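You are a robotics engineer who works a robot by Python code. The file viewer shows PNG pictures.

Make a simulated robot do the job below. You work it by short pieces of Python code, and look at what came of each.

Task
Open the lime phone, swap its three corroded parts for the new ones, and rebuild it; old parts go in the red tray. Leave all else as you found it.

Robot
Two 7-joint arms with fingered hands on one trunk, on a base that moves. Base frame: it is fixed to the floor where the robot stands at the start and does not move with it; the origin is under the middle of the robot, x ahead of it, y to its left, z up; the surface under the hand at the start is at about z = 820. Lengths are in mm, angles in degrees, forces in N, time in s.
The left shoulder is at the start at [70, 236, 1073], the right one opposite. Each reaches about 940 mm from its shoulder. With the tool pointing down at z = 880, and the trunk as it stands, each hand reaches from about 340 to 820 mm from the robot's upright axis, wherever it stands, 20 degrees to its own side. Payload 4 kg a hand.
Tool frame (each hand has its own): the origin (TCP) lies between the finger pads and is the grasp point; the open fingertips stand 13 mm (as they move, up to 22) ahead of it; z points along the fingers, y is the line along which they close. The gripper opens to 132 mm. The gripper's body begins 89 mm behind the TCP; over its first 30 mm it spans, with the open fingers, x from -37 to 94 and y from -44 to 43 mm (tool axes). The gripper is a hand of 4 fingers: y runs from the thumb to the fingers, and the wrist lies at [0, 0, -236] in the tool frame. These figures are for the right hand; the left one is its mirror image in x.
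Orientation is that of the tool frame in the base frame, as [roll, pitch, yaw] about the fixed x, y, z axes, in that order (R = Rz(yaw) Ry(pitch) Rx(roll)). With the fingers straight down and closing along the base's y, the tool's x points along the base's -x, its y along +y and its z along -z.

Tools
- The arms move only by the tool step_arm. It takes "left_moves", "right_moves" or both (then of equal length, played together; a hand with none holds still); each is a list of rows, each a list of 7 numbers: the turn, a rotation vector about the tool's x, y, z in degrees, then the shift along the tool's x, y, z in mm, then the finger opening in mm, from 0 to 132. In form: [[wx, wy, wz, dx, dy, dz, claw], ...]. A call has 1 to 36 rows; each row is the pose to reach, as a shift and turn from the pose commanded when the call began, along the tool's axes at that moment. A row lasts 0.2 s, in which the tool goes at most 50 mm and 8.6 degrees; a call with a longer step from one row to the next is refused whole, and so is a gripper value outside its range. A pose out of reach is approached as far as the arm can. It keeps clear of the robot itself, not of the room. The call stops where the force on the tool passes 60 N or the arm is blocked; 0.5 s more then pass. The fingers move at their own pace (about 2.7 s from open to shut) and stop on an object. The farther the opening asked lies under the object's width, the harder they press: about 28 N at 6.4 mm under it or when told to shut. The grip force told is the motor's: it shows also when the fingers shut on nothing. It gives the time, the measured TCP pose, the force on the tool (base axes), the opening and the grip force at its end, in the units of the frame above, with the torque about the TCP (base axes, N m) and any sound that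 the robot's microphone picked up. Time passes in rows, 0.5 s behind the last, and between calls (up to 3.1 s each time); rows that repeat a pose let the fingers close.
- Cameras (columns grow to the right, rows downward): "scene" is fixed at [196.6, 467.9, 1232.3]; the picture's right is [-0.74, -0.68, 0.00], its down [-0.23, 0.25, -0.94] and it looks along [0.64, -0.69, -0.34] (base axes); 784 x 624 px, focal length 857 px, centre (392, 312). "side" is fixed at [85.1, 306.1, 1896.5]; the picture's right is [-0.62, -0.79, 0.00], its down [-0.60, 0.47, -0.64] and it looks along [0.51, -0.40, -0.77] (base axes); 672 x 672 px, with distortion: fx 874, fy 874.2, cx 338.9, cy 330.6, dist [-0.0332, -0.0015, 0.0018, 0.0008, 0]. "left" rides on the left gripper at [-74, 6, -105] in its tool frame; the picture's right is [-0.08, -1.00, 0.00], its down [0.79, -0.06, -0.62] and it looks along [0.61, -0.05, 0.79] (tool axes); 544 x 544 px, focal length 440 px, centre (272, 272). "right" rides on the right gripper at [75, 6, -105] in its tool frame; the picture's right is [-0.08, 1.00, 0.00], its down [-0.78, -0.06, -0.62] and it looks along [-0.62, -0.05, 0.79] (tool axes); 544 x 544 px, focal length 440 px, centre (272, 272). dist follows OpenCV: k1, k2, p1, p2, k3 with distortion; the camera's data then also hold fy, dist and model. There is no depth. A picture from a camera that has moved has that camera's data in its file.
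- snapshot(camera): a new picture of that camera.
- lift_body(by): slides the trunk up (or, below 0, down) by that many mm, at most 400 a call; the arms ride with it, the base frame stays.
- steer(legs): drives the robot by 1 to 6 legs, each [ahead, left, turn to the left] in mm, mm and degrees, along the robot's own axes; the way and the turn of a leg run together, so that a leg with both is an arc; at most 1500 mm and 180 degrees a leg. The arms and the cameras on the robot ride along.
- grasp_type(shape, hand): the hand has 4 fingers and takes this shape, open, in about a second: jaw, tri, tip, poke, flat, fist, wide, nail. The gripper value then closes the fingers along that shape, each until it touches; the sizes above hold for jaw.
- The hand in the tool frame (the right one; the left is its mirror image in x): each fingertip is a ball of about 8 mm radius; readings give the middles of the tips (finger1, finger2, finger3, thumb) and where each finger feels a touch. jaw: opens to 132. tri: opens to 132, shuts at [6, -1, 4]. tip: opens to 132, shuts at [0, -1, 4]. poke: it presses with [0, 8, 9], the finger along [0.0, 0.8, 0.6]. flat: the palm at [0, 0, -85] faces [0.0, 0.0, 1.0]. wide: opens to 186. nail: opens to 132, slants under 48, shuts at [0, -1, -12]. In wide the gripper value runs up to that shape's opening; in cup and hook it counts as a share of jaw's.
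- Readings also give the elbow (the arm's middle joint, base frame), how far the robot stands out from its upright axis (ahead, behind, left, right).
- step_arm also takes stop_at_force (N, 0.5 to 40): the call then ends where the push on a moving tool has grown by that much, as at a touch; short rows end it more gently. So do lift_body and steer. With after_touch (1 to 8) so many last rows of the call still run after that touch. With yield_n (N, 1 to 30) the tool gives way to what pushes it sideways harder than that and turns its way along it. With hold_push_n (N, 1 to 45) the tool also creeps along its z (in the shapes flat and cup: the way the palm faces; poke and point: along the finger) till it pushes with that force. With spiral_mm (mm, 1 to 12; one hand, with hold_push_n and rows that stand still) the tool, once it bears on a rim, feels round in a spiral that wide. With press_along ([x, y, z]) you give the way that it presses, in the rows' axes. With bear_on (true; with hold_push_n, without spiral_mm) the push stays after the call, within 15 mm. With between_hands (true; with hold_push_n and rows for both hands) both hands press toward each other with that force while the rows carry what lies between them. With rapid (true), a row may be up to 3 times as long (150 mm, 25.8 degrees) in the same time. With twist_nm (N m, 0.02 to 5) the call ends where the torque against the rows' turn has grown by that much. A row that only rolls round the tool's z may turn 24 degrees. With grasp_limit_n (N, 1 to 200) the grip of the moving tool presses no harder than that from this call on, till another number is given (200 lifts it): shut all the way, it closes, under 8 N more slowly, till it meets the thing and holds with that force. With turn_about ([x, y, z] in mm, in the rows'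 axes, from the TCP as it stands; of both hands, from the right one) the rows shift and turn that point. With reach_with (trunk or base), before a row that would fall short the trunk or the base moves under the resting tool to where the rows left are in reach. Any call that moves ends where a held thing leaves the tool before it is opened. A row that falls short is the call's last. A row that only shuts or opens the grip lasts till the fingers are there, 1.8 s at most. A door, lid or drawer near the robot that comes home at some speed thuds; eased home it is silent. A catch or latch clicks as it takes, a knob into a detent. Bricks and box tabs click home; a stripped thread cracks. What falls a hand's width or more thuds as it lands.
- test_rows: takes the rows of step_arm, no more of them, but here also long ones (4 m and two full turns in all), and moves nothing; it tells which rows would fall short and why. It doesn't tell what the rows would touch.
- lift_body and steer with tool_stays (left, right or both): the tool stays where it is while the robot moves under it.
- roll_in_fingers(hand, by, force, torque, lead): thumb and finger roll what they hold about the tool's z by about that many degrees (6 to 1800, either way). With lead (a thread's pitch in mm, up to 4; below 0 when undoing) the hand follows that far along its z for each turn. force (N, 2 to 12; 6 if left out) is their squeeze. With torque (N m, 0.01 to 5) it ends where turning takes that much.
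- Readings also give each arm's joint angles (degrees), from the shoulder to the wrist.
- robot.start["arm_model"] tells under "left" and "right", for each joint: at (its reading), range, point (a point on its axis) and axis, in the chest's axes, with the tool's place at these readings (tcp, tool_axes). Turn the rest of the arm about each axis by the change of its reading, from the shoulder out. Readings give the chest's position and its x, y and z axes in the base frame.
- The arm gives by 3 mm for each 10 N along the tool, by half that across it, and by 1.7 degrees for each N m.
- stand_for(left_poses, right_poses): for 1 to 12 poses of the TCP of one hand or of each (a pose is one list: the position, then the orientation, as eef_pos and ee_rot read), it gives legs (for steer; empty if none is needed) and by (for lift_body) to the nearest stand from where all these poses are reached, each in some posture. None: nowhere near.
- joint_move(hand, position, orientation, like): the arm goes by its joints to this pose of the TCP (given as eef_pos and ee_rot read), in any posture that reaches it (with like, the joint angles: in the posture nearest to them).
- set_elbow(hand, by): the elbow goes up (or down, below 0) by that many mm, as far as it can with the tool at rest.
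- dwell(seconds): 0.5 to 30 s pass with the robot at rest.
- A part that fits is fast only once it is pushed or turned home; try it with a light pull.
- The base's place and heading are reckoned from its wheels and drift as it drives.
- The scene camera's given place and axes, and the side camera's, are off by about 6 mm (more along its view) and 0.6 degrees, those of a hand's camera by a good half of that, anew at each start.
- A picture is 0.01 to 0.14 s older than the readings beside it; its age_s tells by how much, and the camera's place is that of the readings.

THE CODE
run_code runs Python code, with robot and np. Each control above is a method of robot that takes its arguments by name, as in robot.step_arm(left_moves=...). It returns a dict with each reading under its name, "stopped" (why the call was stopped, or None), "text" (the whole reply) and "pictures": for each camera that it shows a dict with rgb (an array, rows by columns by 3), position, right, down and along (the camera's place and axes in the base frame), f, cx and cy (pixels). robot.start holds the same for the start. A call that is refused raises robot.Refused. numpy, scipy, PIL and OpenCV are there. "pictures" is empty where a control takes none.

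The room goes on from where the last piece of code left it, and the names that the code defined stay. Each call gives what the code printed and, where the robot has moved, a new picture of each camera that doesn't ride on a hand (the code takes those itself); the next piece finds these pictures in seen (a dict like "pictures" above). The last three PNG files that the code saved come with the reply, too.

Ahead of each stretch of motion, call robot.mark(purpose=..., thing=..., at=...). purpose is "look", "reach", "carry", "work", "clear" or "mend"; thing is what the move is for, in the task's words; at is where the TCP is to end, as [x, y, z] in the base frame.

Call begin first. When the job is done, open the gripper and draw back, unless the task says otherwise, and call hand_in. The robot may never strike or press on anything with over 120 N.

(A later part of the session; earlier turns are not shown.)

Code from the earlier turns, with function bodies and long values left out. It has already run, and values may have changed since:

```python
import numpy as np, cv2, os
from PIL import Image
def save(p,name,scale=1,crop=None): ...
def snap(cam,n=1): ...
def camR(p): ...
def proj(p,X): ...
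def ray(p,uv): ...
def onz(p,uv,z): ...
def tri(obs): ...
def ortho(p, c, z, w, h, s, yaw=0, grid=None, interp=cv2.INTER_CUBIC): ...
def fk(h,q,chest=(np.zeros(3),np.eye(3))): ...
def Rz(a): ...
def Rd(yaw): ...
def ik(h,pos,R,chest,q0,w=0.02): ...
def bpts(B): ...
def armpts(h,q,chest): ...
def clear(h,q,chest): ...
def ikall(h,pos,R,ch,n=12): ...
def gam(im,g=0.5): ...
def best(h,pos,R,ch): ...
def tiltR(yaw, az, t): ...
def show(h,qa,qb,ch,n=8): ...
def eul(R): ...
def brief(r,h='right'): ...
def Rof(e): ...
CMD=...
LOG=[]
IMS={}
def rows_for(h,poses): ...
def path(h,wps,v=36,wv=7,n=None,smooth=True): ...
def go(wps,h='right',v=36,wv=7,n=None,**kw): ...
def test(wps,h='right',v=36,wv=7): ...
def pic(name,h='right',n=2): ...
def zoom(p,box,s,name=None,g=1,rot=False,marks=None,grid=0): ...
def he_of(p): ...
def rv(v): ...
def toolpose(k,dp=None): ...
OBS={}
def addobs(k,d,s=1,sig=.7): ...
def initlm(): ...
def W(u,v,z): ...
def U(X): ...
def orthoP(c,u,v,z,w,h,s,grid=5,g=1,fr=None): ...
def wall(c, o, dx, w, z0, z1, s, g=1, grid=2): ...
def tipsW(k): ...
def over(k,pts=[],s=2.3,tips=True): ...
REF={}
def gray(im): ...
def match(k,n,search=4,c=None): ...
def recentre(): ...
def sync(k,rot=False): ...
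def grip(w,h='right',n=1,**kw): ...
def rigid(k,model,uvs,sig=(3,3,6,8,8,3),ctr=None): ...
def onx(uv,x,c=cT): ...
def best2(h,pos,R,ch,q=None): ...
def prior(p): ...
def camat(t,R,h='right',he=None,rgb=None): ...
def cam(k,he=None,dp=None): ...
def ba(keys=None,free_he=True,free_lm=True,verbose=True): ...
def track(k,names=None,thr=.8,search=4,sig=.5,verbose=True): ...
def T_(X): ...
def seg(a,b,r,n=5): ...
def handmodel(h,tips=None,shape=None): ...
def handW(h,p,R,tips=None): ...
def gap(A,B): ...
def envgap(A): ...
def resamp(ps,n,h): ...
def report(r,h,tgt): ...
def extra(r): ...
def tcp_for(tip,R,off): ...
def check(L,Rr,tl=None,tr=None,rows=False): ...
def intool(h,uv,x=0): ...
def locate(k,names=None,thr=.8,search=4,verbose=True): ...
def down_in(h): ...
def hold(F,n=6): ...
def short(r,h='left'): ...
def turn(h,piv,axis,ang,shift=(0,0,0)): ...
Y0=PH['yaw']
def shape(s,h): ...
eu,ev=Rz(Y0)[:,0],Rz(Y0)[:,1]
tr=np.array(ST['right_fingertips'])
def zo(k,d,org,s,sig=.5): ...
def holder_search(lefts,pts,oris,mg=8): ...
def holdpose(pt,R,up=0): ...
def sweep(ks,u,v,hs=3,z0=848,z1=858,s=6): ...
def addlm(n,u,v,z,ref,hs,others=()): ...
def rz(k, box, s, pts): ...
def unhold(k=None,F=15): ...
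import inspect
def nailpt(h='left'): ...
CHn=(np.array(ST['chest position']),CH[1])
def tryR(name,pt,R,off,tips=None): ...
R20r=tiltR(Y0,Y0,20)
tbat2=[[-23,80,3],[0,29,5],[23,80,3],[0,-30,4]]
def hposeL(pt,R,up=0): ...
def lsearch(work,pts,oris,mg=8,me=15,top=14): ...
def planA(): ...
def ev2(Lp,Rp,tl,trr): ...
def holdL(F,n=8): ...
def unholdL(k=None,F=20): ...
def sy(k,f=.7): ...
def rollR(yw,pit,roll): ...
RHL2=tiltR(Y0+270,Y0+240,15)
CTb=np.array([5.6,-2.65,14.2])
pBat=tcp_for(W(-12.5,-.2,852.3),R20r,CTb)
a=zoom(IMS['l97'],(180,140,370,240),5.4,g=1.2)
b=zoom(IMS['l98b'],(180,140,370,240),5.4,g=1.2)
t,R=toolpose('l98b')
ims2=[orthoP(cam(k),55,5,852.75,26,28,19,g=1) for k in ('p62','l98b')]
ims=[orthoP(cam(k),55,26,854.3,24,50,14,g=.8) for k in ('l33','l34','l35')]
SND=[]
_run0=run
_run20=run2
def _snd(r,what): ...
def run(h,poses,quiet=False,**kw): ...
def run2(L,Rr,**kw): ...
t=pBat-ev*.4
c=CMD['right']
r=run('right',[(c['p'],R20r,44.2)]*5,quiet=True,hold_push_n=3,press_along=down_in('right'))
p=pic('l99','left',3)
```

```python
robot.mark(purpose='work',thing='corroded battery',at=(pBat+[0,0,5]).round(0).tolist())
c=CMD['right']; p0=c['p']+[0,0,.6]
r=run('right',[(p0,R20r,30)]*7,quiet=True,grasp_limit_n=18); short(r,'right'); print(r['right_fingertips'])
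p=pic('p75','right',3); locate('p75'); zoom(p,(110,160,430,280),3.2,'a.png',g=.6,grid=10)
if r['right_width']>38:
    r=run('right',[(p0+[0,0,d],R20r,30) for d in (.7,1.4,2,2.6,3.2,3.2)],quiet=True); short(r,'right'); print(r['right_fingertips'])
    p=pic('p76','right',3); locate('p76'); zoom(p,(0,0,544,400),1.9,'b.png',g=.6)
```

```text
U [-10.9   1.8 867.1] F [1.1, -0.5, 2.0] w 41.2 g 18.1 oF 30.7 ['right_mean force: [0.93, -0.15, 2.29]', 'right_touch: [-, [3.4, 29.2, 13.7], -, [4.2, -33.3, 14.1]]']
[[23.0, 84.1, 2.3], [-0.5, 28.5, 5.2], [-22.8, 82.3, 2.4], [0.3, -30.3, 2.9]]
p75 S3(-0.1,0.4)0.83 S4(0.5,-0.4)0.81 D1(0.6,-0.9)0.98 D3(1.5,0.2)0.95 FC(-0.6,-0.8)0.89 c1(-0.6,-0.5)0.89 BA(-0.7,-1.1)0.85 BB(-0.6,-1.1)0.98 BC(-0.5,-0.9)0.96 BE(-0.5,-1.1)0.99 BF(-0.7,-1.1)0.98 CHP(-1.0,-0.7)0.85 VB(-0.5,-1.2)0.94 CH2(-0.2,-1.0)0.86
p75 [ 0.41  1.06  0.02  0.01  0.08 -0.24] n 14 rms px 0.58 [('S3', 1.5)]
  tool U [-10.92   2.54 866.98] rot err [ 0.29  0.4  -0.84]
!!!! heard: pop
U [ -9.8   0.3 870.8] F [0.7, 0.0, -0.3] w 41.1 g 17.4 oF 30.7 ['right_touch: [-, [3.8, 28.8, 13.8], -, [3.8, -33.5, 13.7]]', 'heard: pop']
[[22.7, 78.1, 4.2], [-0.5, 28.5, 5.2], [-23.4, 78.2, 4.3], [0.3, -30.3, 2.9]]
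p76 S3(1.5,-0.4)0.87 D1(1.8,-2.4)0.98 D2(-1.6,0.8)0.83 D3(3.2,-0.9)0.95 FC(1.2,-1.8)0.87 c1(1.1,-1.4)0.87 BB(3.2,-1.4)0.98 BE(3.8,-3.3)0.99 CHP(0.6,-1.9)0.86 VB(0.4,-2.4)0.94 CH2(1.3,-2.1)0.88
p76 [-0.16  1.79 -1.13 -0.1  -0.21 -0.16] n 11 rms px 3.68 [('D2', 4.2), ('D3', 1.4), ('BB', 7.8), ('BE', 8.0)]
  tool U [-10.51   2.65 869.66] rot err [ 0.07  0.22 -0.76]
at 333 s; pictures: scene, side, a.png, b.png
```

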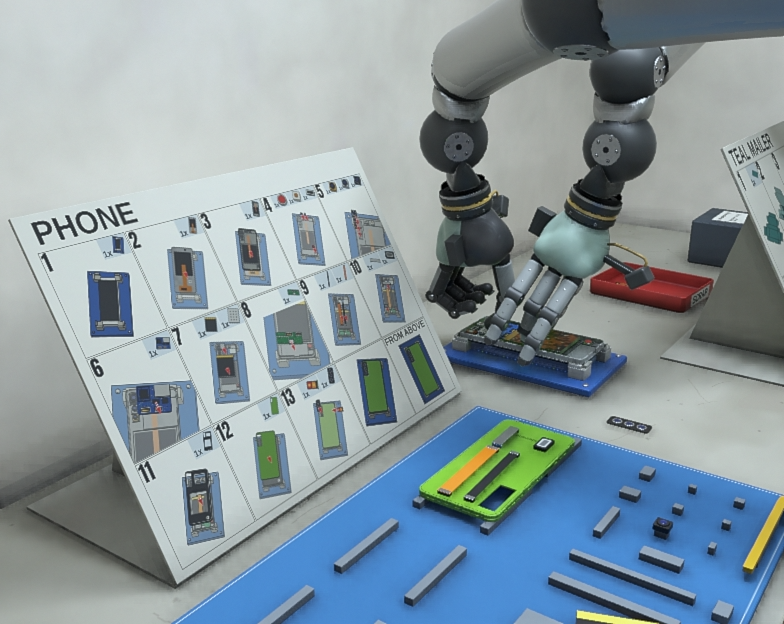

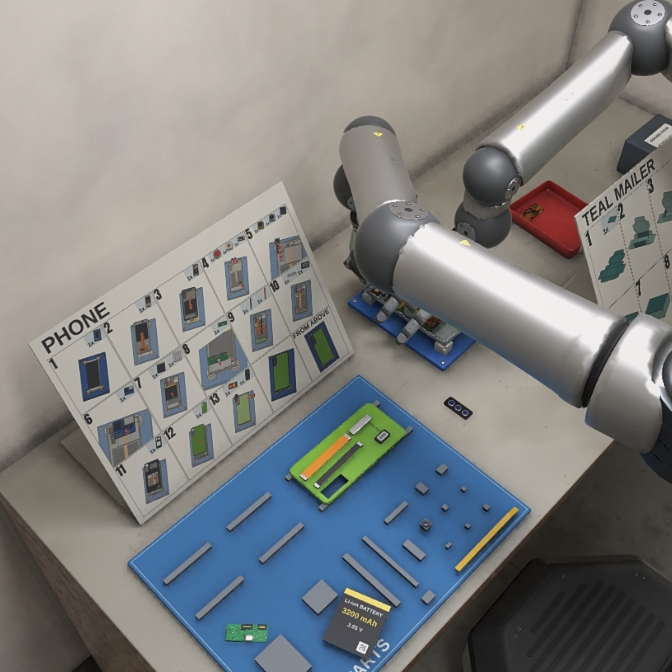

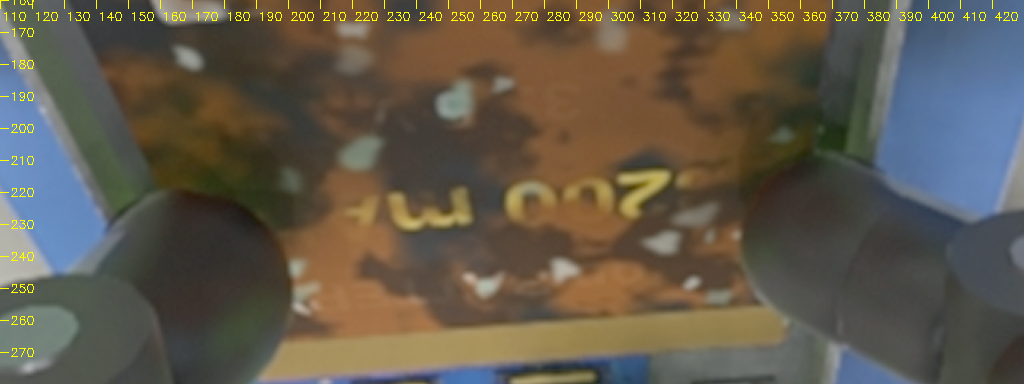

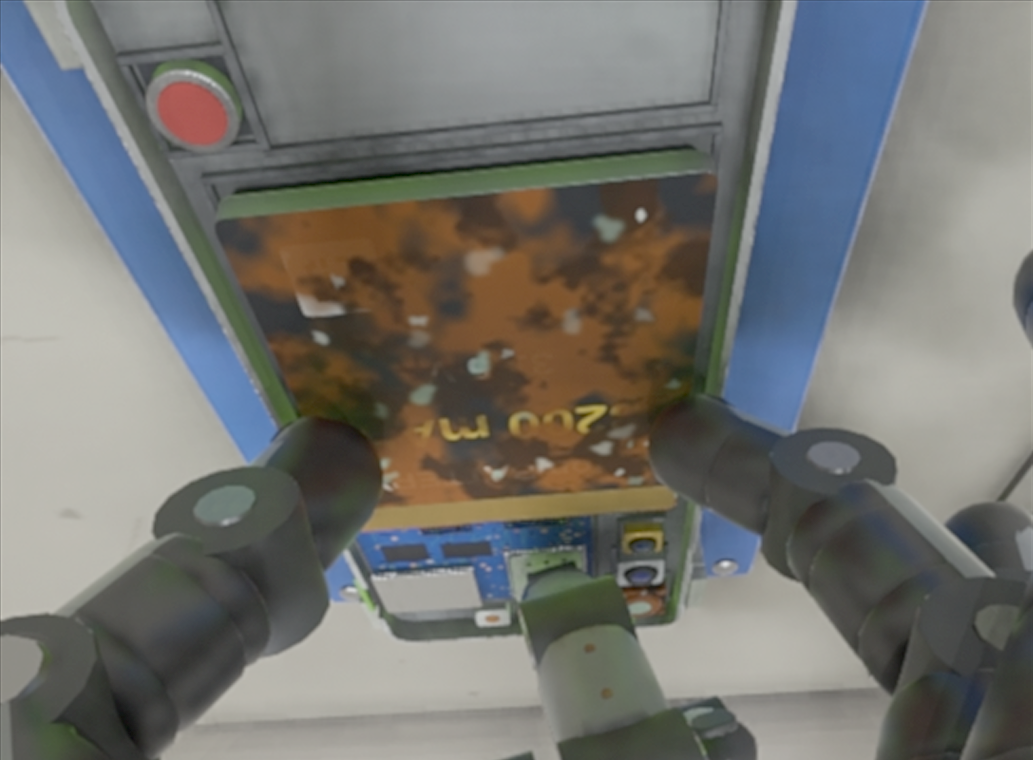

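```python
for n in ('BA','BB','BC','BD','BE','BF'): REF.pop(n,None)
for k in [k for k in OBS if k[0]=='p76' and k[1][0]=='B']: OBS.pop(k)
RT2=tiltR(Y0-4,Y0-4,15)
pT2=tcp_for(W(-38,-347,827),RT2,CTb); print(U(pT2))
q,e=best2('right',pT2,RT2,CHn,[98,65,-120,102,-49,-1,38]); print(q.round(0),clear('right',q,CHn),envgap(handW('right',pT2,RT2,tbat2)))
robot.mark(purpose='carry',thing='corroded battery',at=pT2.round(0).tolist())
c=CMD['right']; p0=c['p'].copy()
r=run('right',[(p0+[0,0,d],c['R'],30) for d in (1.5,3.5,6,8)],quiet=True,grasp_limit_n=9); short(r,'right'); print(r['right_fingertips'])
p=pic('p77','right',3); zoom(p,(0,0,544,400),1.9,'b.png',g=.6)
unholdL(None,30); a=CMD['left']['p'].copy()
Lp=[(a+[0,0,d]-eu*e,RHL2,0) for d,e in ((2,.3),(4,.6),(6,.9),(8,1.1),(10,1.2),(12,1.2),(14,1),(16,.5),(18,0))]
c=CMD['right']
Rp=path('right',[(c['p']+[0,0,10]-eu*18,None),(W(-42,-25,900),rollR(0,19,0)),(W(-42,-85,905),rollR(0,15,0)),(W(-25,-220,905),rollR(0,14,0)),(pT2+[0,0,50],RT2),(pT2+[0,0,38],RT2)],v=26,wv=4)
ev2(Lp,Rp,tr,tbat2); check(Lp,Rp,tr,tbat2,rows=True)
```

```text
[ -36.09 -344.48  842.17]
[  99.   60. -126.  109.  -52.  -16.   50.] 33.226094290230606 41.00683724640851
U [-10.1   1.4 877.6] F [-0.4, -0.3, -1.3] w 41.2 g 9.4 oF 28.1 ['right_touch: [-, [2.5, 28.5, 14.1], -, [4.3, -32.9, 14.6]]']
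[[22.7, 78.1, 4.2], [-0.5, 28.5, 5.2], [-23.4, 78.2, 4.3], [0.3, -30.3, 2.9]]
n 17 gap [21, 29, 31, 17, 18, 32, 52, 75, 88, 102, 120, 142, 165, 189, 213, 224, 225]
 env 36 arm 30 clrL 52 clrR 38
rows 17 hand gap min 17 end 225 env L 36 R 39
['every row is in reach']
at 334 s; pictures: scene, side, b.png
```

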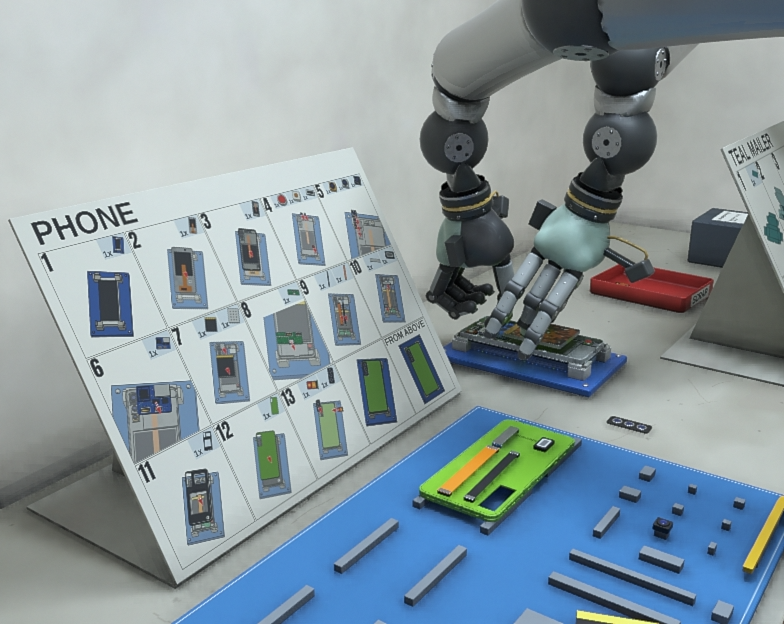

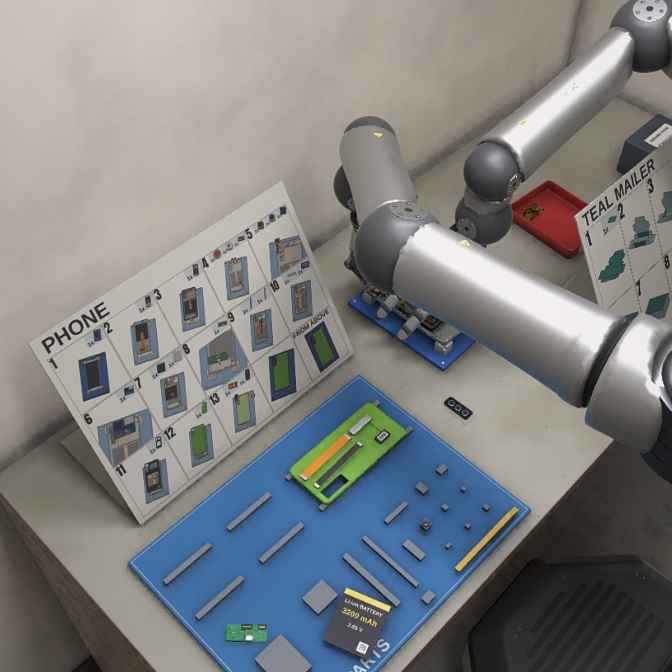

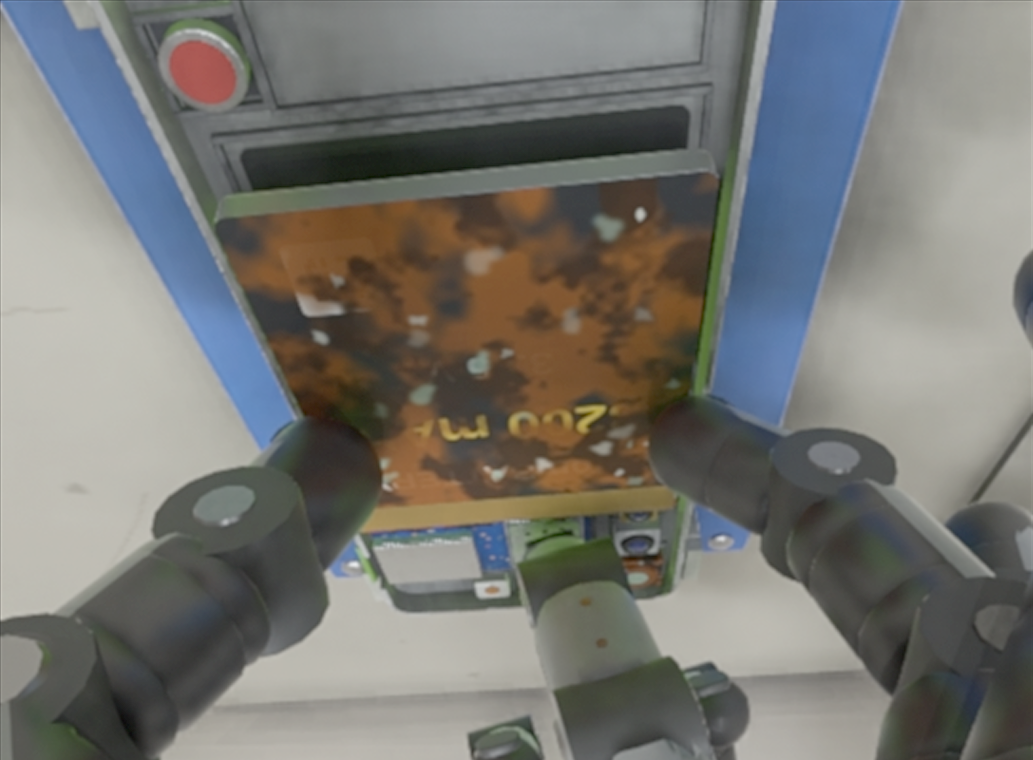

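```python
r=run2(Lp,Rp)
p=pic('p78','right',3); zoom(p,(0,0,544,544),2,'a.png',g=.7); print(r['right_fingertips'])
p=pic('l100','left',4); locate('l100'); zoom(p,(0,0,544,544),2,'b.png',g=.8)
ims=[orthoP(cam(k),55,5,852.75,26,28,19,g=1) for k in ('l97','l100')]
Image.fromarray(np.hstack(ims)).save('c.png')
```

```text
L t 338.5 U [ 48.7   6.7 868. ] err [-1.1 -1.7 -2.7] [-0.1  0.1  0.3] F [-0.9, 0.1, 0.1] M [-0.02, -0.01, -0.01] w 0.0 g 0.0 q [87, 6, -106, 56, -68, 20, 142] clr 59
R t 338.5 U [ -39.9 -343.3  877.8] err [-4.   0.6 -2.4] [-0.   0.5 -0.6] F [-0.2, -0.2, -0.6] M [0.01, 0.0, 0.0] w 41.7 g 9.1 q [99, 63, -119, 113, -60, -15, 52] clr 34
   >> right_touch: [-, [4.1, 29.1, 14.6], -, [3.8, -33.2, 13.8]]
[[22.7, 78.1, 4.2], [-0.5, 28.5, 5.2], [-23.4, 78.2, 4.3], [0.3, -30.3, 2.9]]
l100 FC(-0.9,-1.0)0.93 CHP(-0.3,-1.1)0.90 KB(-0.5,-0.8)0.99 CH2(-0.7,-1.0)0.99
l100 [ 0.55  0.94  0.5   0.   -0.    0.01] n 4 rms px 0.57 []
  tool U [ 49.61   7.62 870.55] rot err [-0.01  0.04  0.2 ]
at 338 s; pictures: scene, side, a.png, b.png, c.png
```

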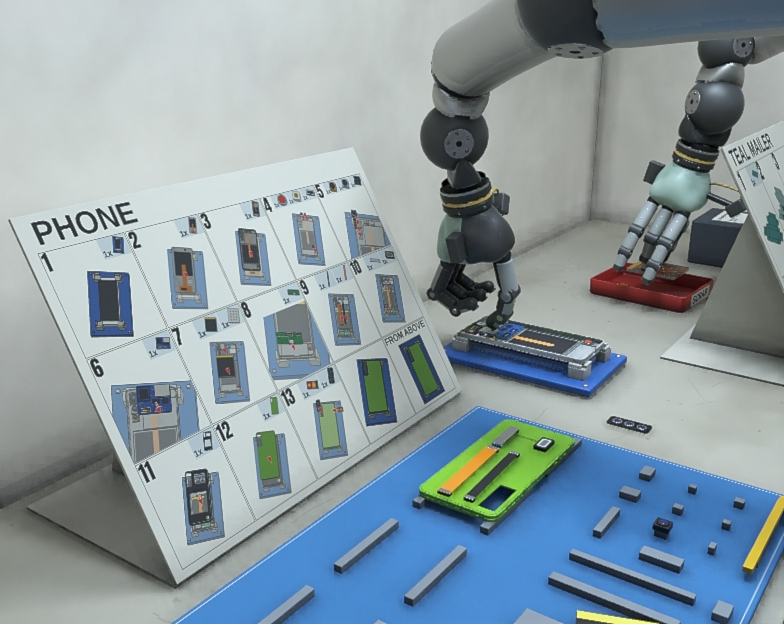

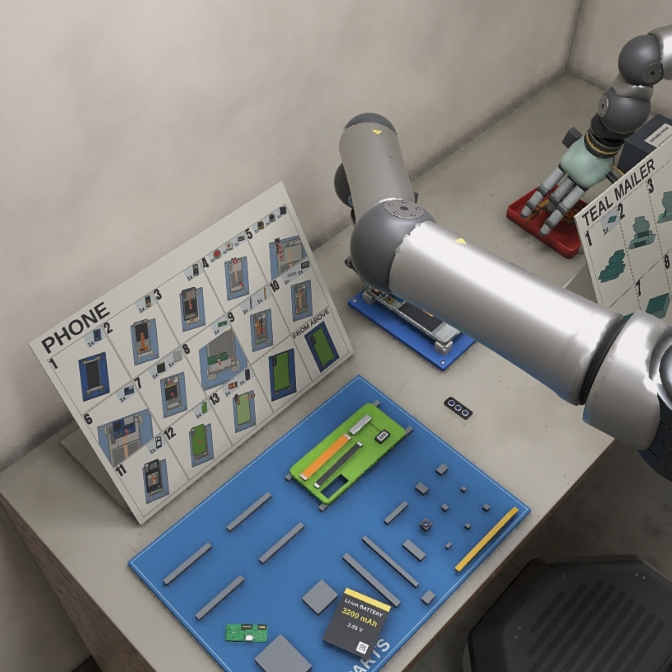

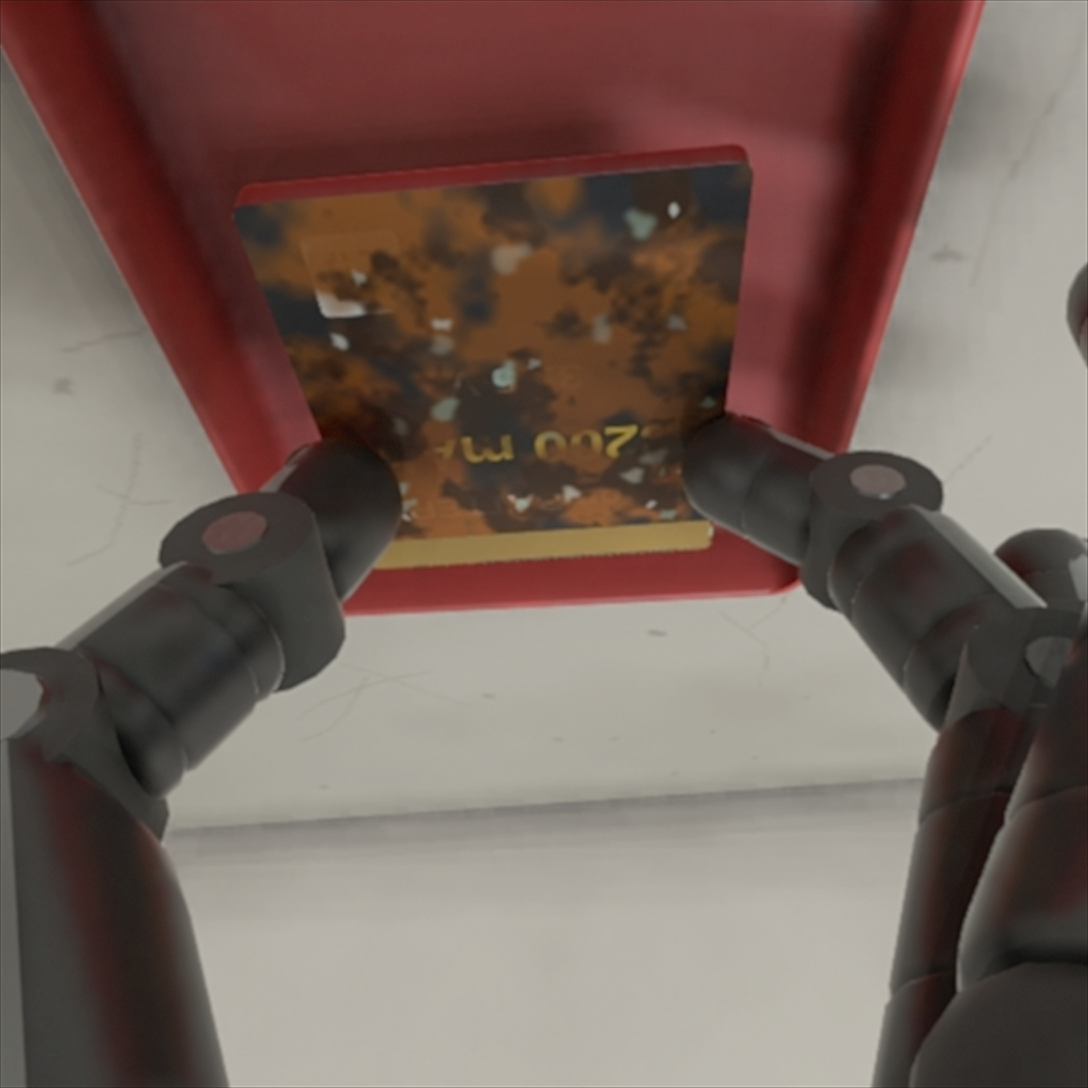

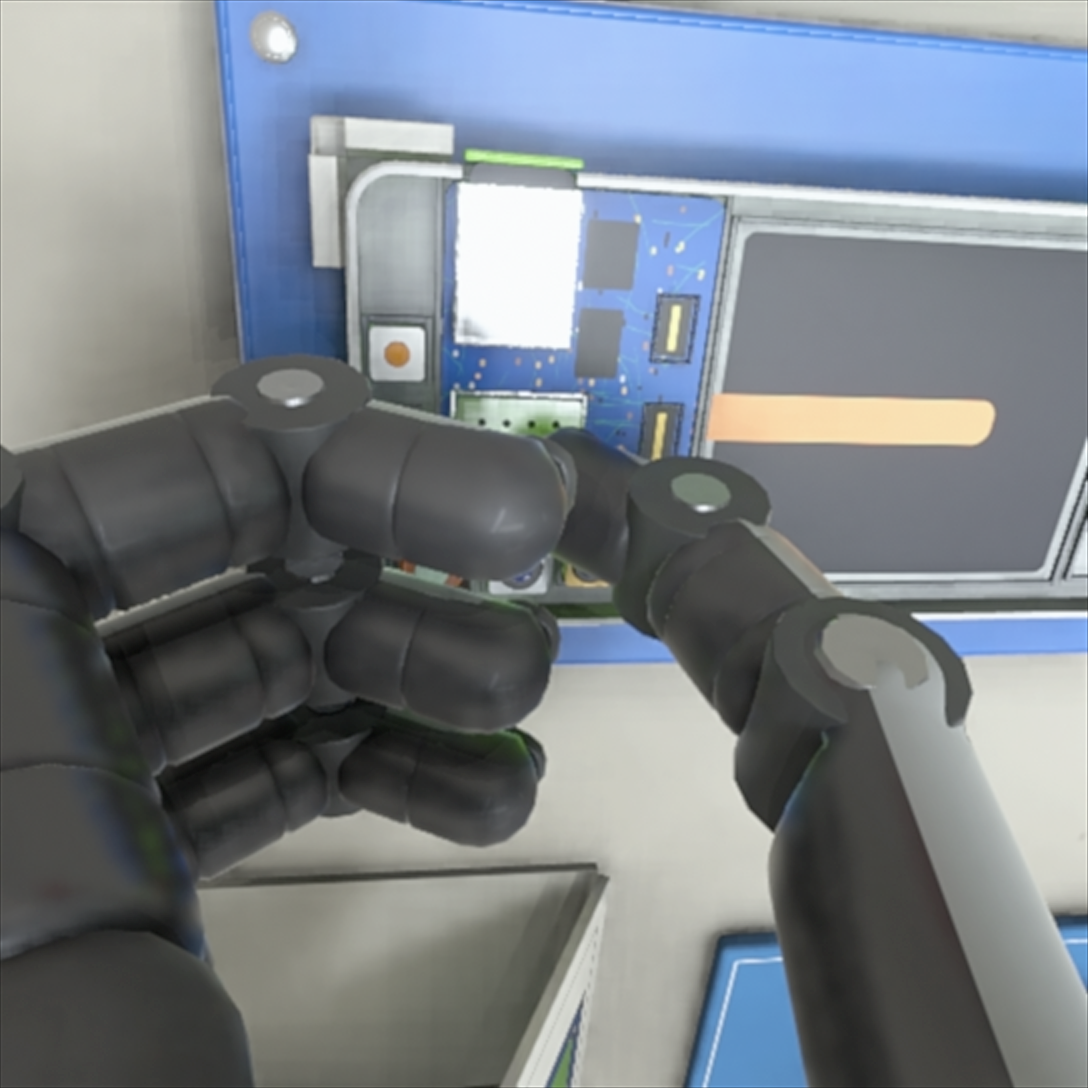

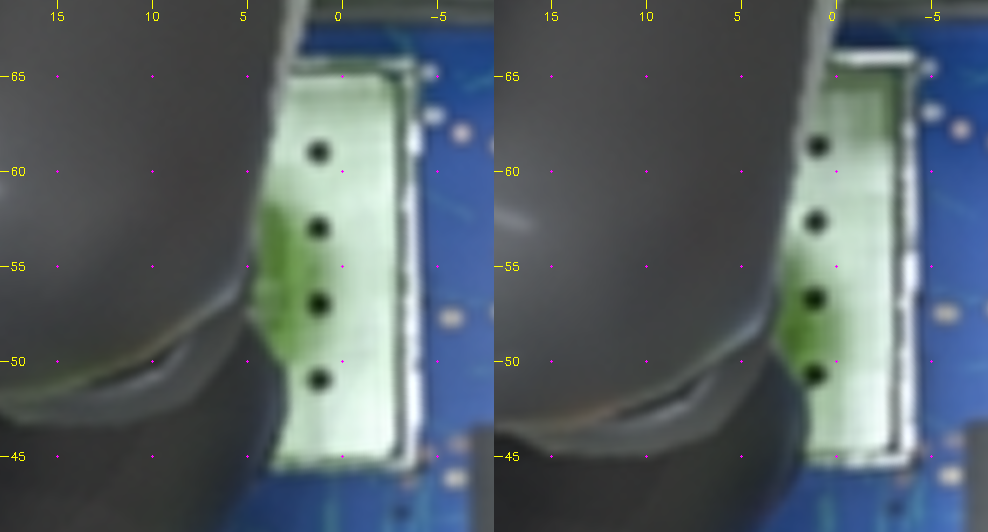

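```python
c=cam('p78'); t,R=toolpose('p78'); print(U(t))
for nm,pts,z in (('rimR',[(0,22),(120,245)],842),('rimL',[(492,0),(424,226)],842),('rimFar',[(280,303)],842)):
    print(nm,[U(onz(c,uv,z)).round(0)[:2] for uv in pts])
sy('p78',.8)
tg_=W(-40,-342,842)
r=run('right',path('right',[(tg_+[0,0,22],None),(tg_+[0,0,8],None)],v=10),quiet=True,grasp_limit_n=4.5); short(r,'right'); print(r['right_fingertips'])
p=pic('p79','right',3); zoom(p,(0,0,544,544),2,'a.png',g=.7)
sc_,_=snap('scene',3); zoom(sc_,(570,200,750,330),5.6,'b.png')
```

```text
[ -39.24 -344.38  878.43]
rimR [array([ -96., -404.]), array([ -10., -411.])]
rimL [array([ -82., -282.]), array([  -0., -288.])]
rimFar [array([  44., -352.])]
sy [-3.15  0.1  -1.74]
U [ -42.5 -342.9  848.3] F [0.1, -0.4, -0.6] w 40.2 g 4.8 oF -0.3 ['right_touch: [-, [3.1, 27.8, 14.4], -, [4.7, -33.5, 14.4]]']
[[22.6, 82.8, 0.3], [-0.5, 28.3, 4.7], [-23.1, 82.2, 1.9], [-0.4, -29.5, 4.2]]
at 340 s; pictures: scene, side, a.png, b.png
```

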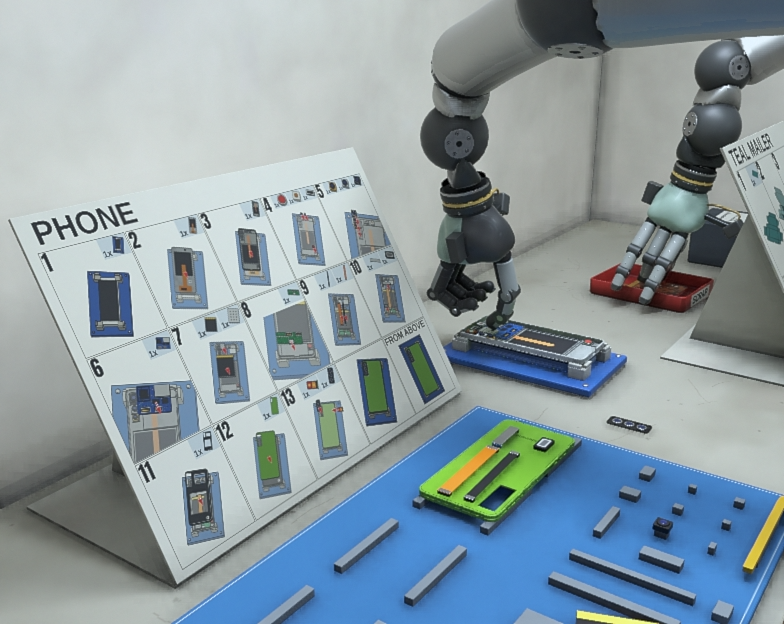

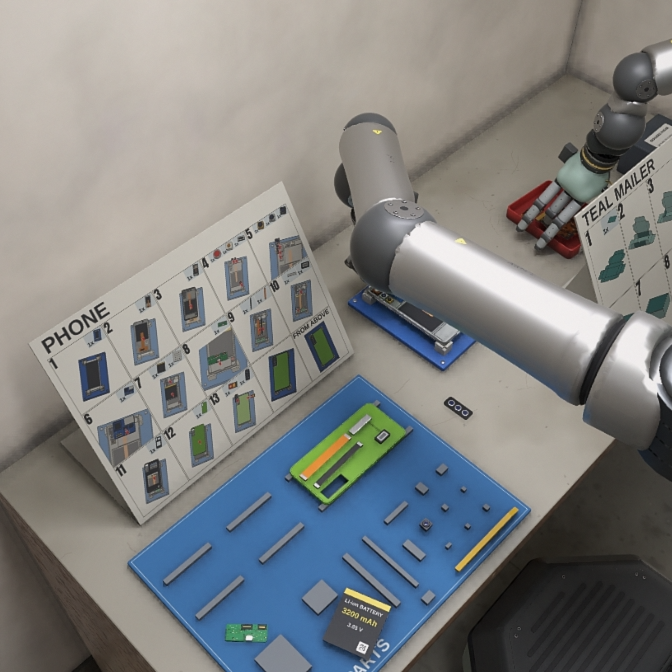

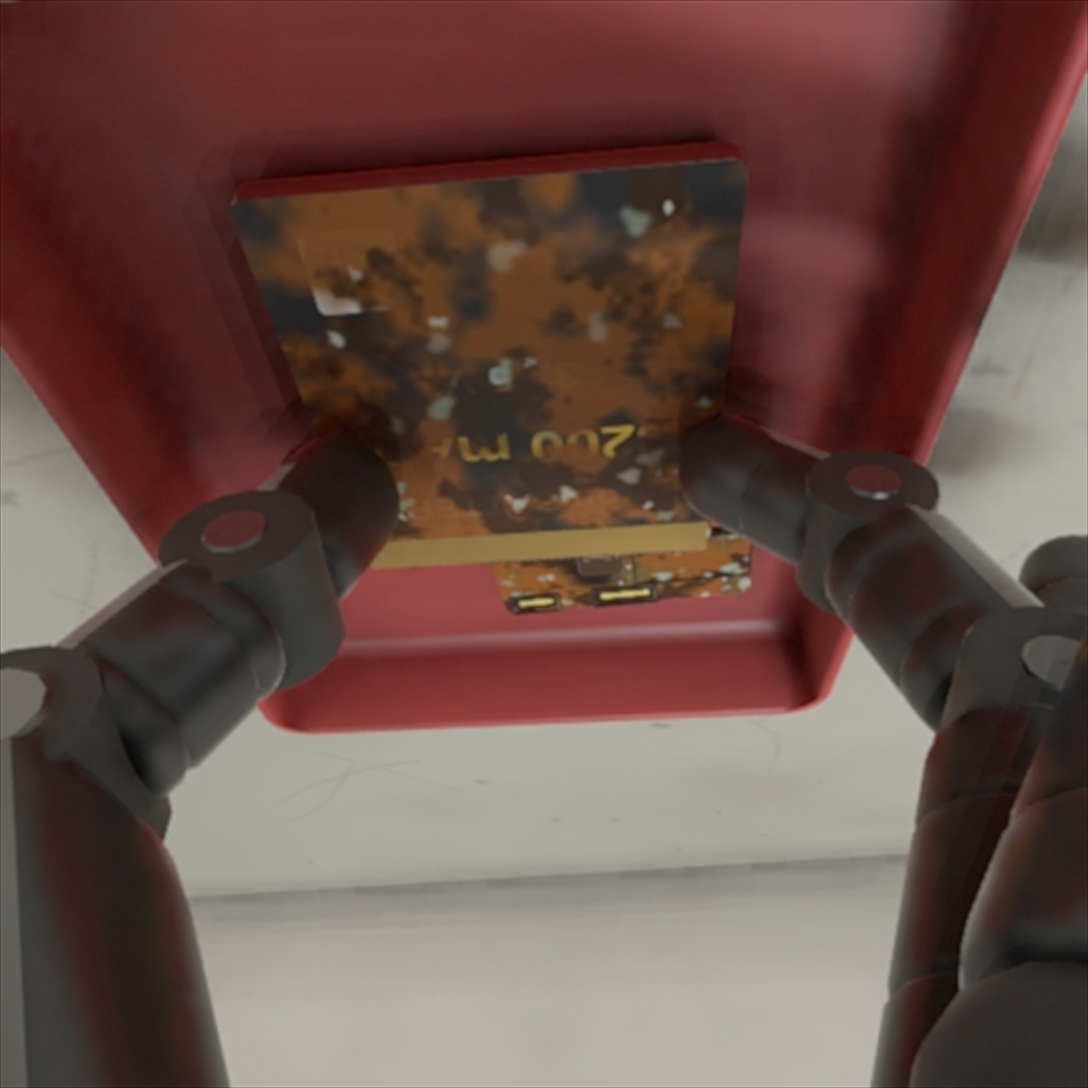

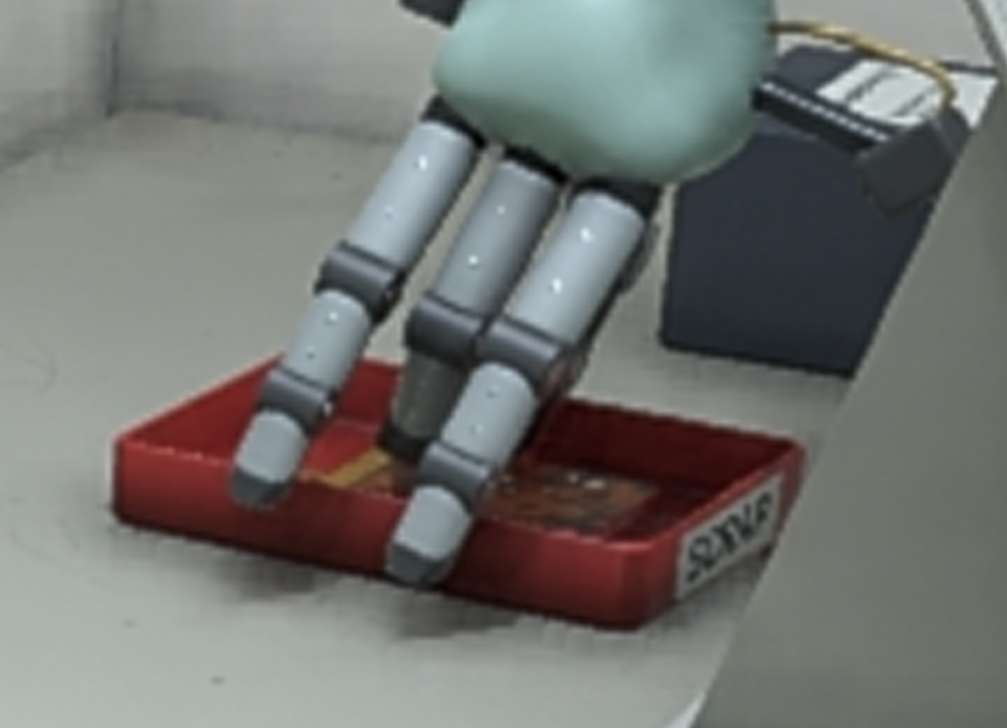

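```python
c=CMD['right']; p0=c['p'].copy()
r=run('right',[(p0+[0,0,-d],RT2,30) for d in (2,4,5.5,7,8,9)],quiet=True,stop_at_force=1.5); short(r,'right')
c=CMD['right']; p0=c['p'].copy()
robot.mark(purpose='clear',thing='corroded battery',at=(p0+[0,0,50]).round(0).tolist())
r=run('right',[(p0,RT2,47),(p0,RT2,47),(p0+[0,0,4],RT2,47),(p0+[0,0,14],RT2,47),(p0+[0,0,32],RT2,47),(p0+[0,0,46],RT2,47),(p0+[0,0,52],RT2,47)],quiet=True); short(r,'right')
p=pic('p80','right',2); zoom(p,(0,0,544,544),1.6,'a.png',g=.7)
```

```text
R t 341.5 U [ -41.  -342.8  843.3] err [-0.8 -0.9  2.3] [-0.   0.6 -0.6] F [-0.3, -0.1, -0.5] M [-0.03, -0.01, -0.03] w 40.6 g 4.5 q [94, 61, -120, 110, -55, -18, 50] clr 30
   >> right_touch: [-, [3.0, 28.3, 14.4], -, [4.0, -34.0, 13.8]]
   >> stopped in row 6 (right hand): the force on the tool changed by as much as was asked; the commanded pose now lies on the row's line, as far along as the tool got
U [ -41.  -342.8  843.3] F [-0.3, -0.1, -0.5] w 40.6 g 4.5 oF 0.4 ['right_touch: [-, [3.0, 28.3, 14.4], -, [4.0, -34.0, 13.8]]', "stopped in row 6 (right hand): the force on the tool changed by as much as was asked; the commanded pose now lies on the row's line, as far along as the tool got"]
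U [ -41.5 -342.6  895.9] F [1.1, -0.1, -0.3] w 45.8 g 0.0 oF -0.6 []
at 344 s; pictures: scene, side, a.png
```

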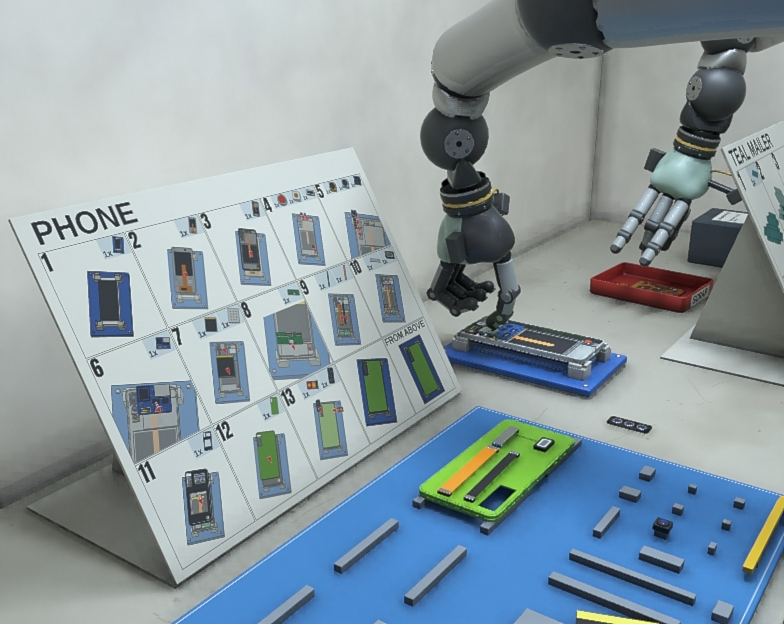

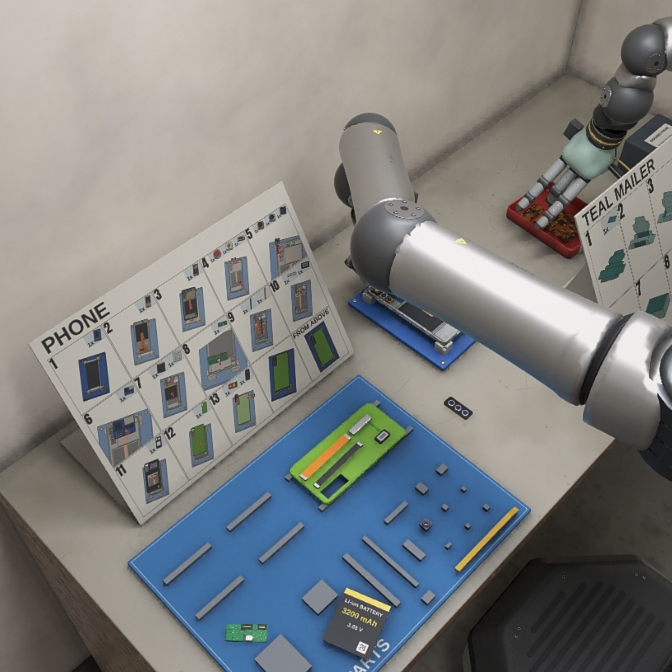

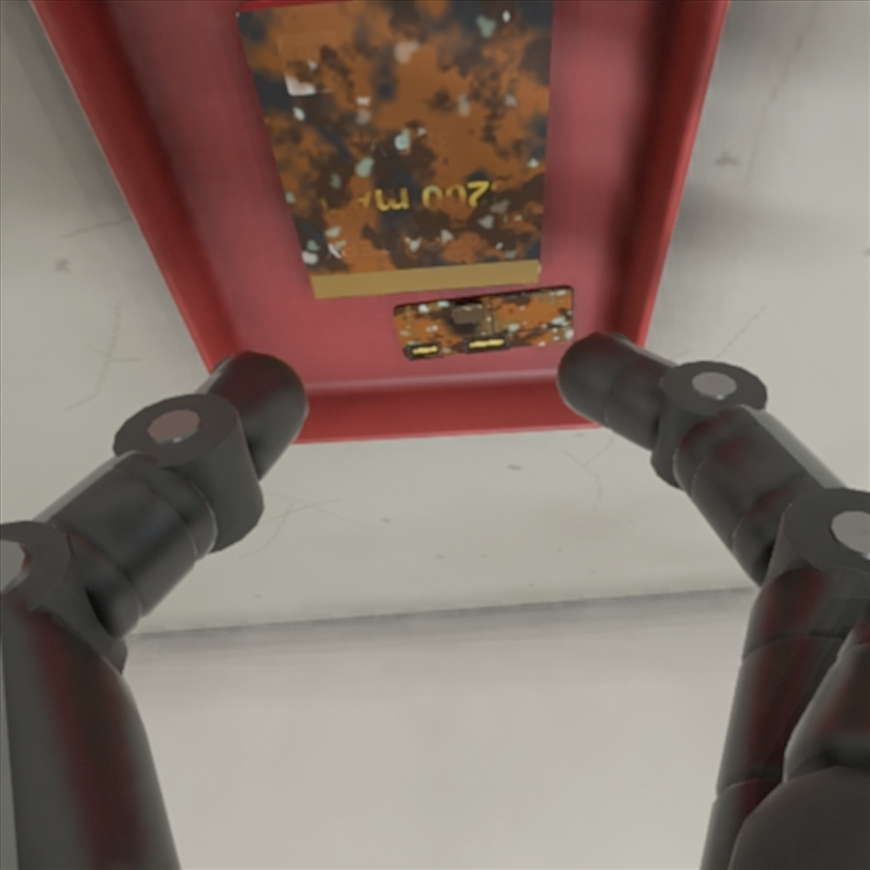

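```python
PKL=np.array([6.1,4.1,13.6])
pSh=tcp_for(W(55.2,5.2,852.75),RHL2,PKL)
robot.mark(purpose='mend',thing='shield',at=pSh.round(0).tolist())
sy('l100',.8)
r=run('left',[(pSh+[0,0,2.6],RHL2,0),(pSh+[0,0,1.5],RHL2,0),(pSh+[0,0,.5],RHL2,0)],quiet=True); short(r)
p=pic('l101','left',3); locate('l101'); t,R=toolpose('l101'); print('corner',U(t+R@PKL))
c=CMD['left']
r=run('left',[(c['p'],c['R'],0)]*7,quiet=True,hold_push_n=8,press_along=down_in('left')); short(r)
```

```text
sy [-0.48 -0.59 -0.15]
U [ 52.2   2.1 867.5] F [0.4, -0.4, 0.5] w 0.0 g 0.1 oF 0.4 ['left_touch: [-, -, -, [5.9, 3.3, 13.4]]']
l101 FC(-1.3,-0.8)0.91 CHP(-0.8,-1.3)0.82 KB(-1.0,-0.8)0.98 CH2(-1.2,-0.9)0.99
l101 [ 1.02  0.96  0.35  0.01  0.01 -0.01] n 4 rms px 0.86 [('CHP', 1.5)]
  tool U [ 53.08   2.83 868.98] rot err [-0.05  0.07  0.2 ]
corner [ 55.26   5.66 853.95]
U [ 52.7   1.9 867.3] F [-2.1, 1.3, 9.1] w 0.0 g 0.0 oF 0.3 ['left_mean force: [-2.07, 0.67, 7.56]', 'left_touch: [-, -, -, [5.9, 2.1, 14.9]]']
at 346 s; pictures: scene, side
```

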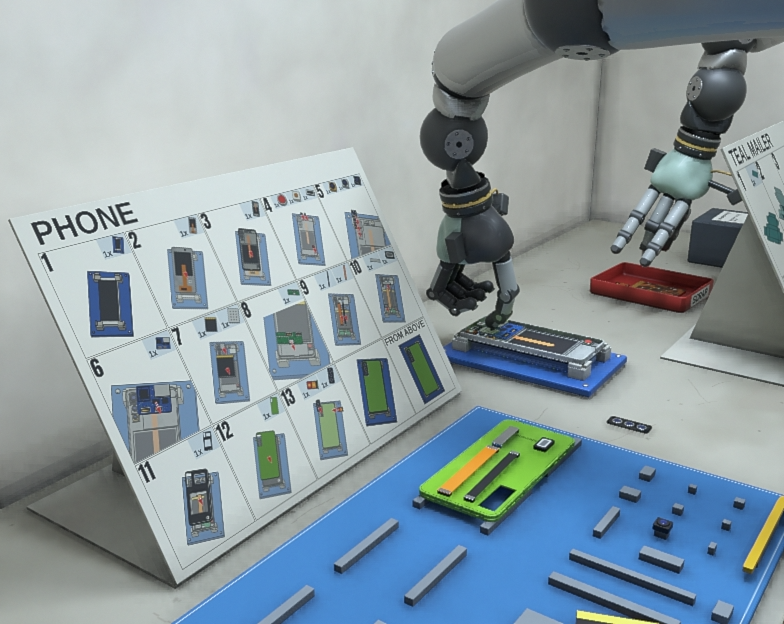

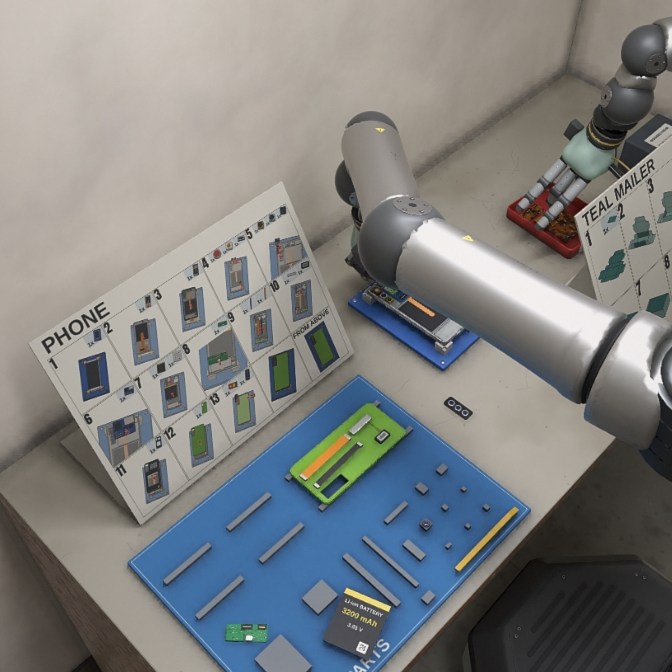

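```python
c=CMD['left']
r=run('left',[(c['p']-eu*.7+ev*.3,c['R'],0)]*7,quiet=True,hold_push_n=15,press_along=down_in('left')); short(r)
p=pic('l102','left',4); locate('l102')
ims=[orthoP(cam(k),55,5,852.75,26,28,19,g=1) for k in ('l97','l102')]
Image.fromarray(np.hstack(ims)).save('c.png')
```

```text
U [ 52.9   2.9 867.4] F [-3.2, -0.5, 15.6] w 0.0 g 0.0 oF -0.2 ['left_mean force: [-2.8, 0.55, 13.63]', 'left_touch: [-, -, -, [5.3, 2.7, 13.7]]']
l102 FC(-0.7,-0.4)0.91 CHP(-0.0,-0.7)0.82 KB(-0.2,-0.4)0.98 CH2(-0.3,-0.5)0.99
l102 [ 0.4   0.35  0.63 -0.    0.01 -0.03] n 4 rms px 0.72 []
  tool U [ 52.94   2.61 868.42] rot err [-0.14  0.    0.15]
at 348 s; pictures: scene, side, c.png
```

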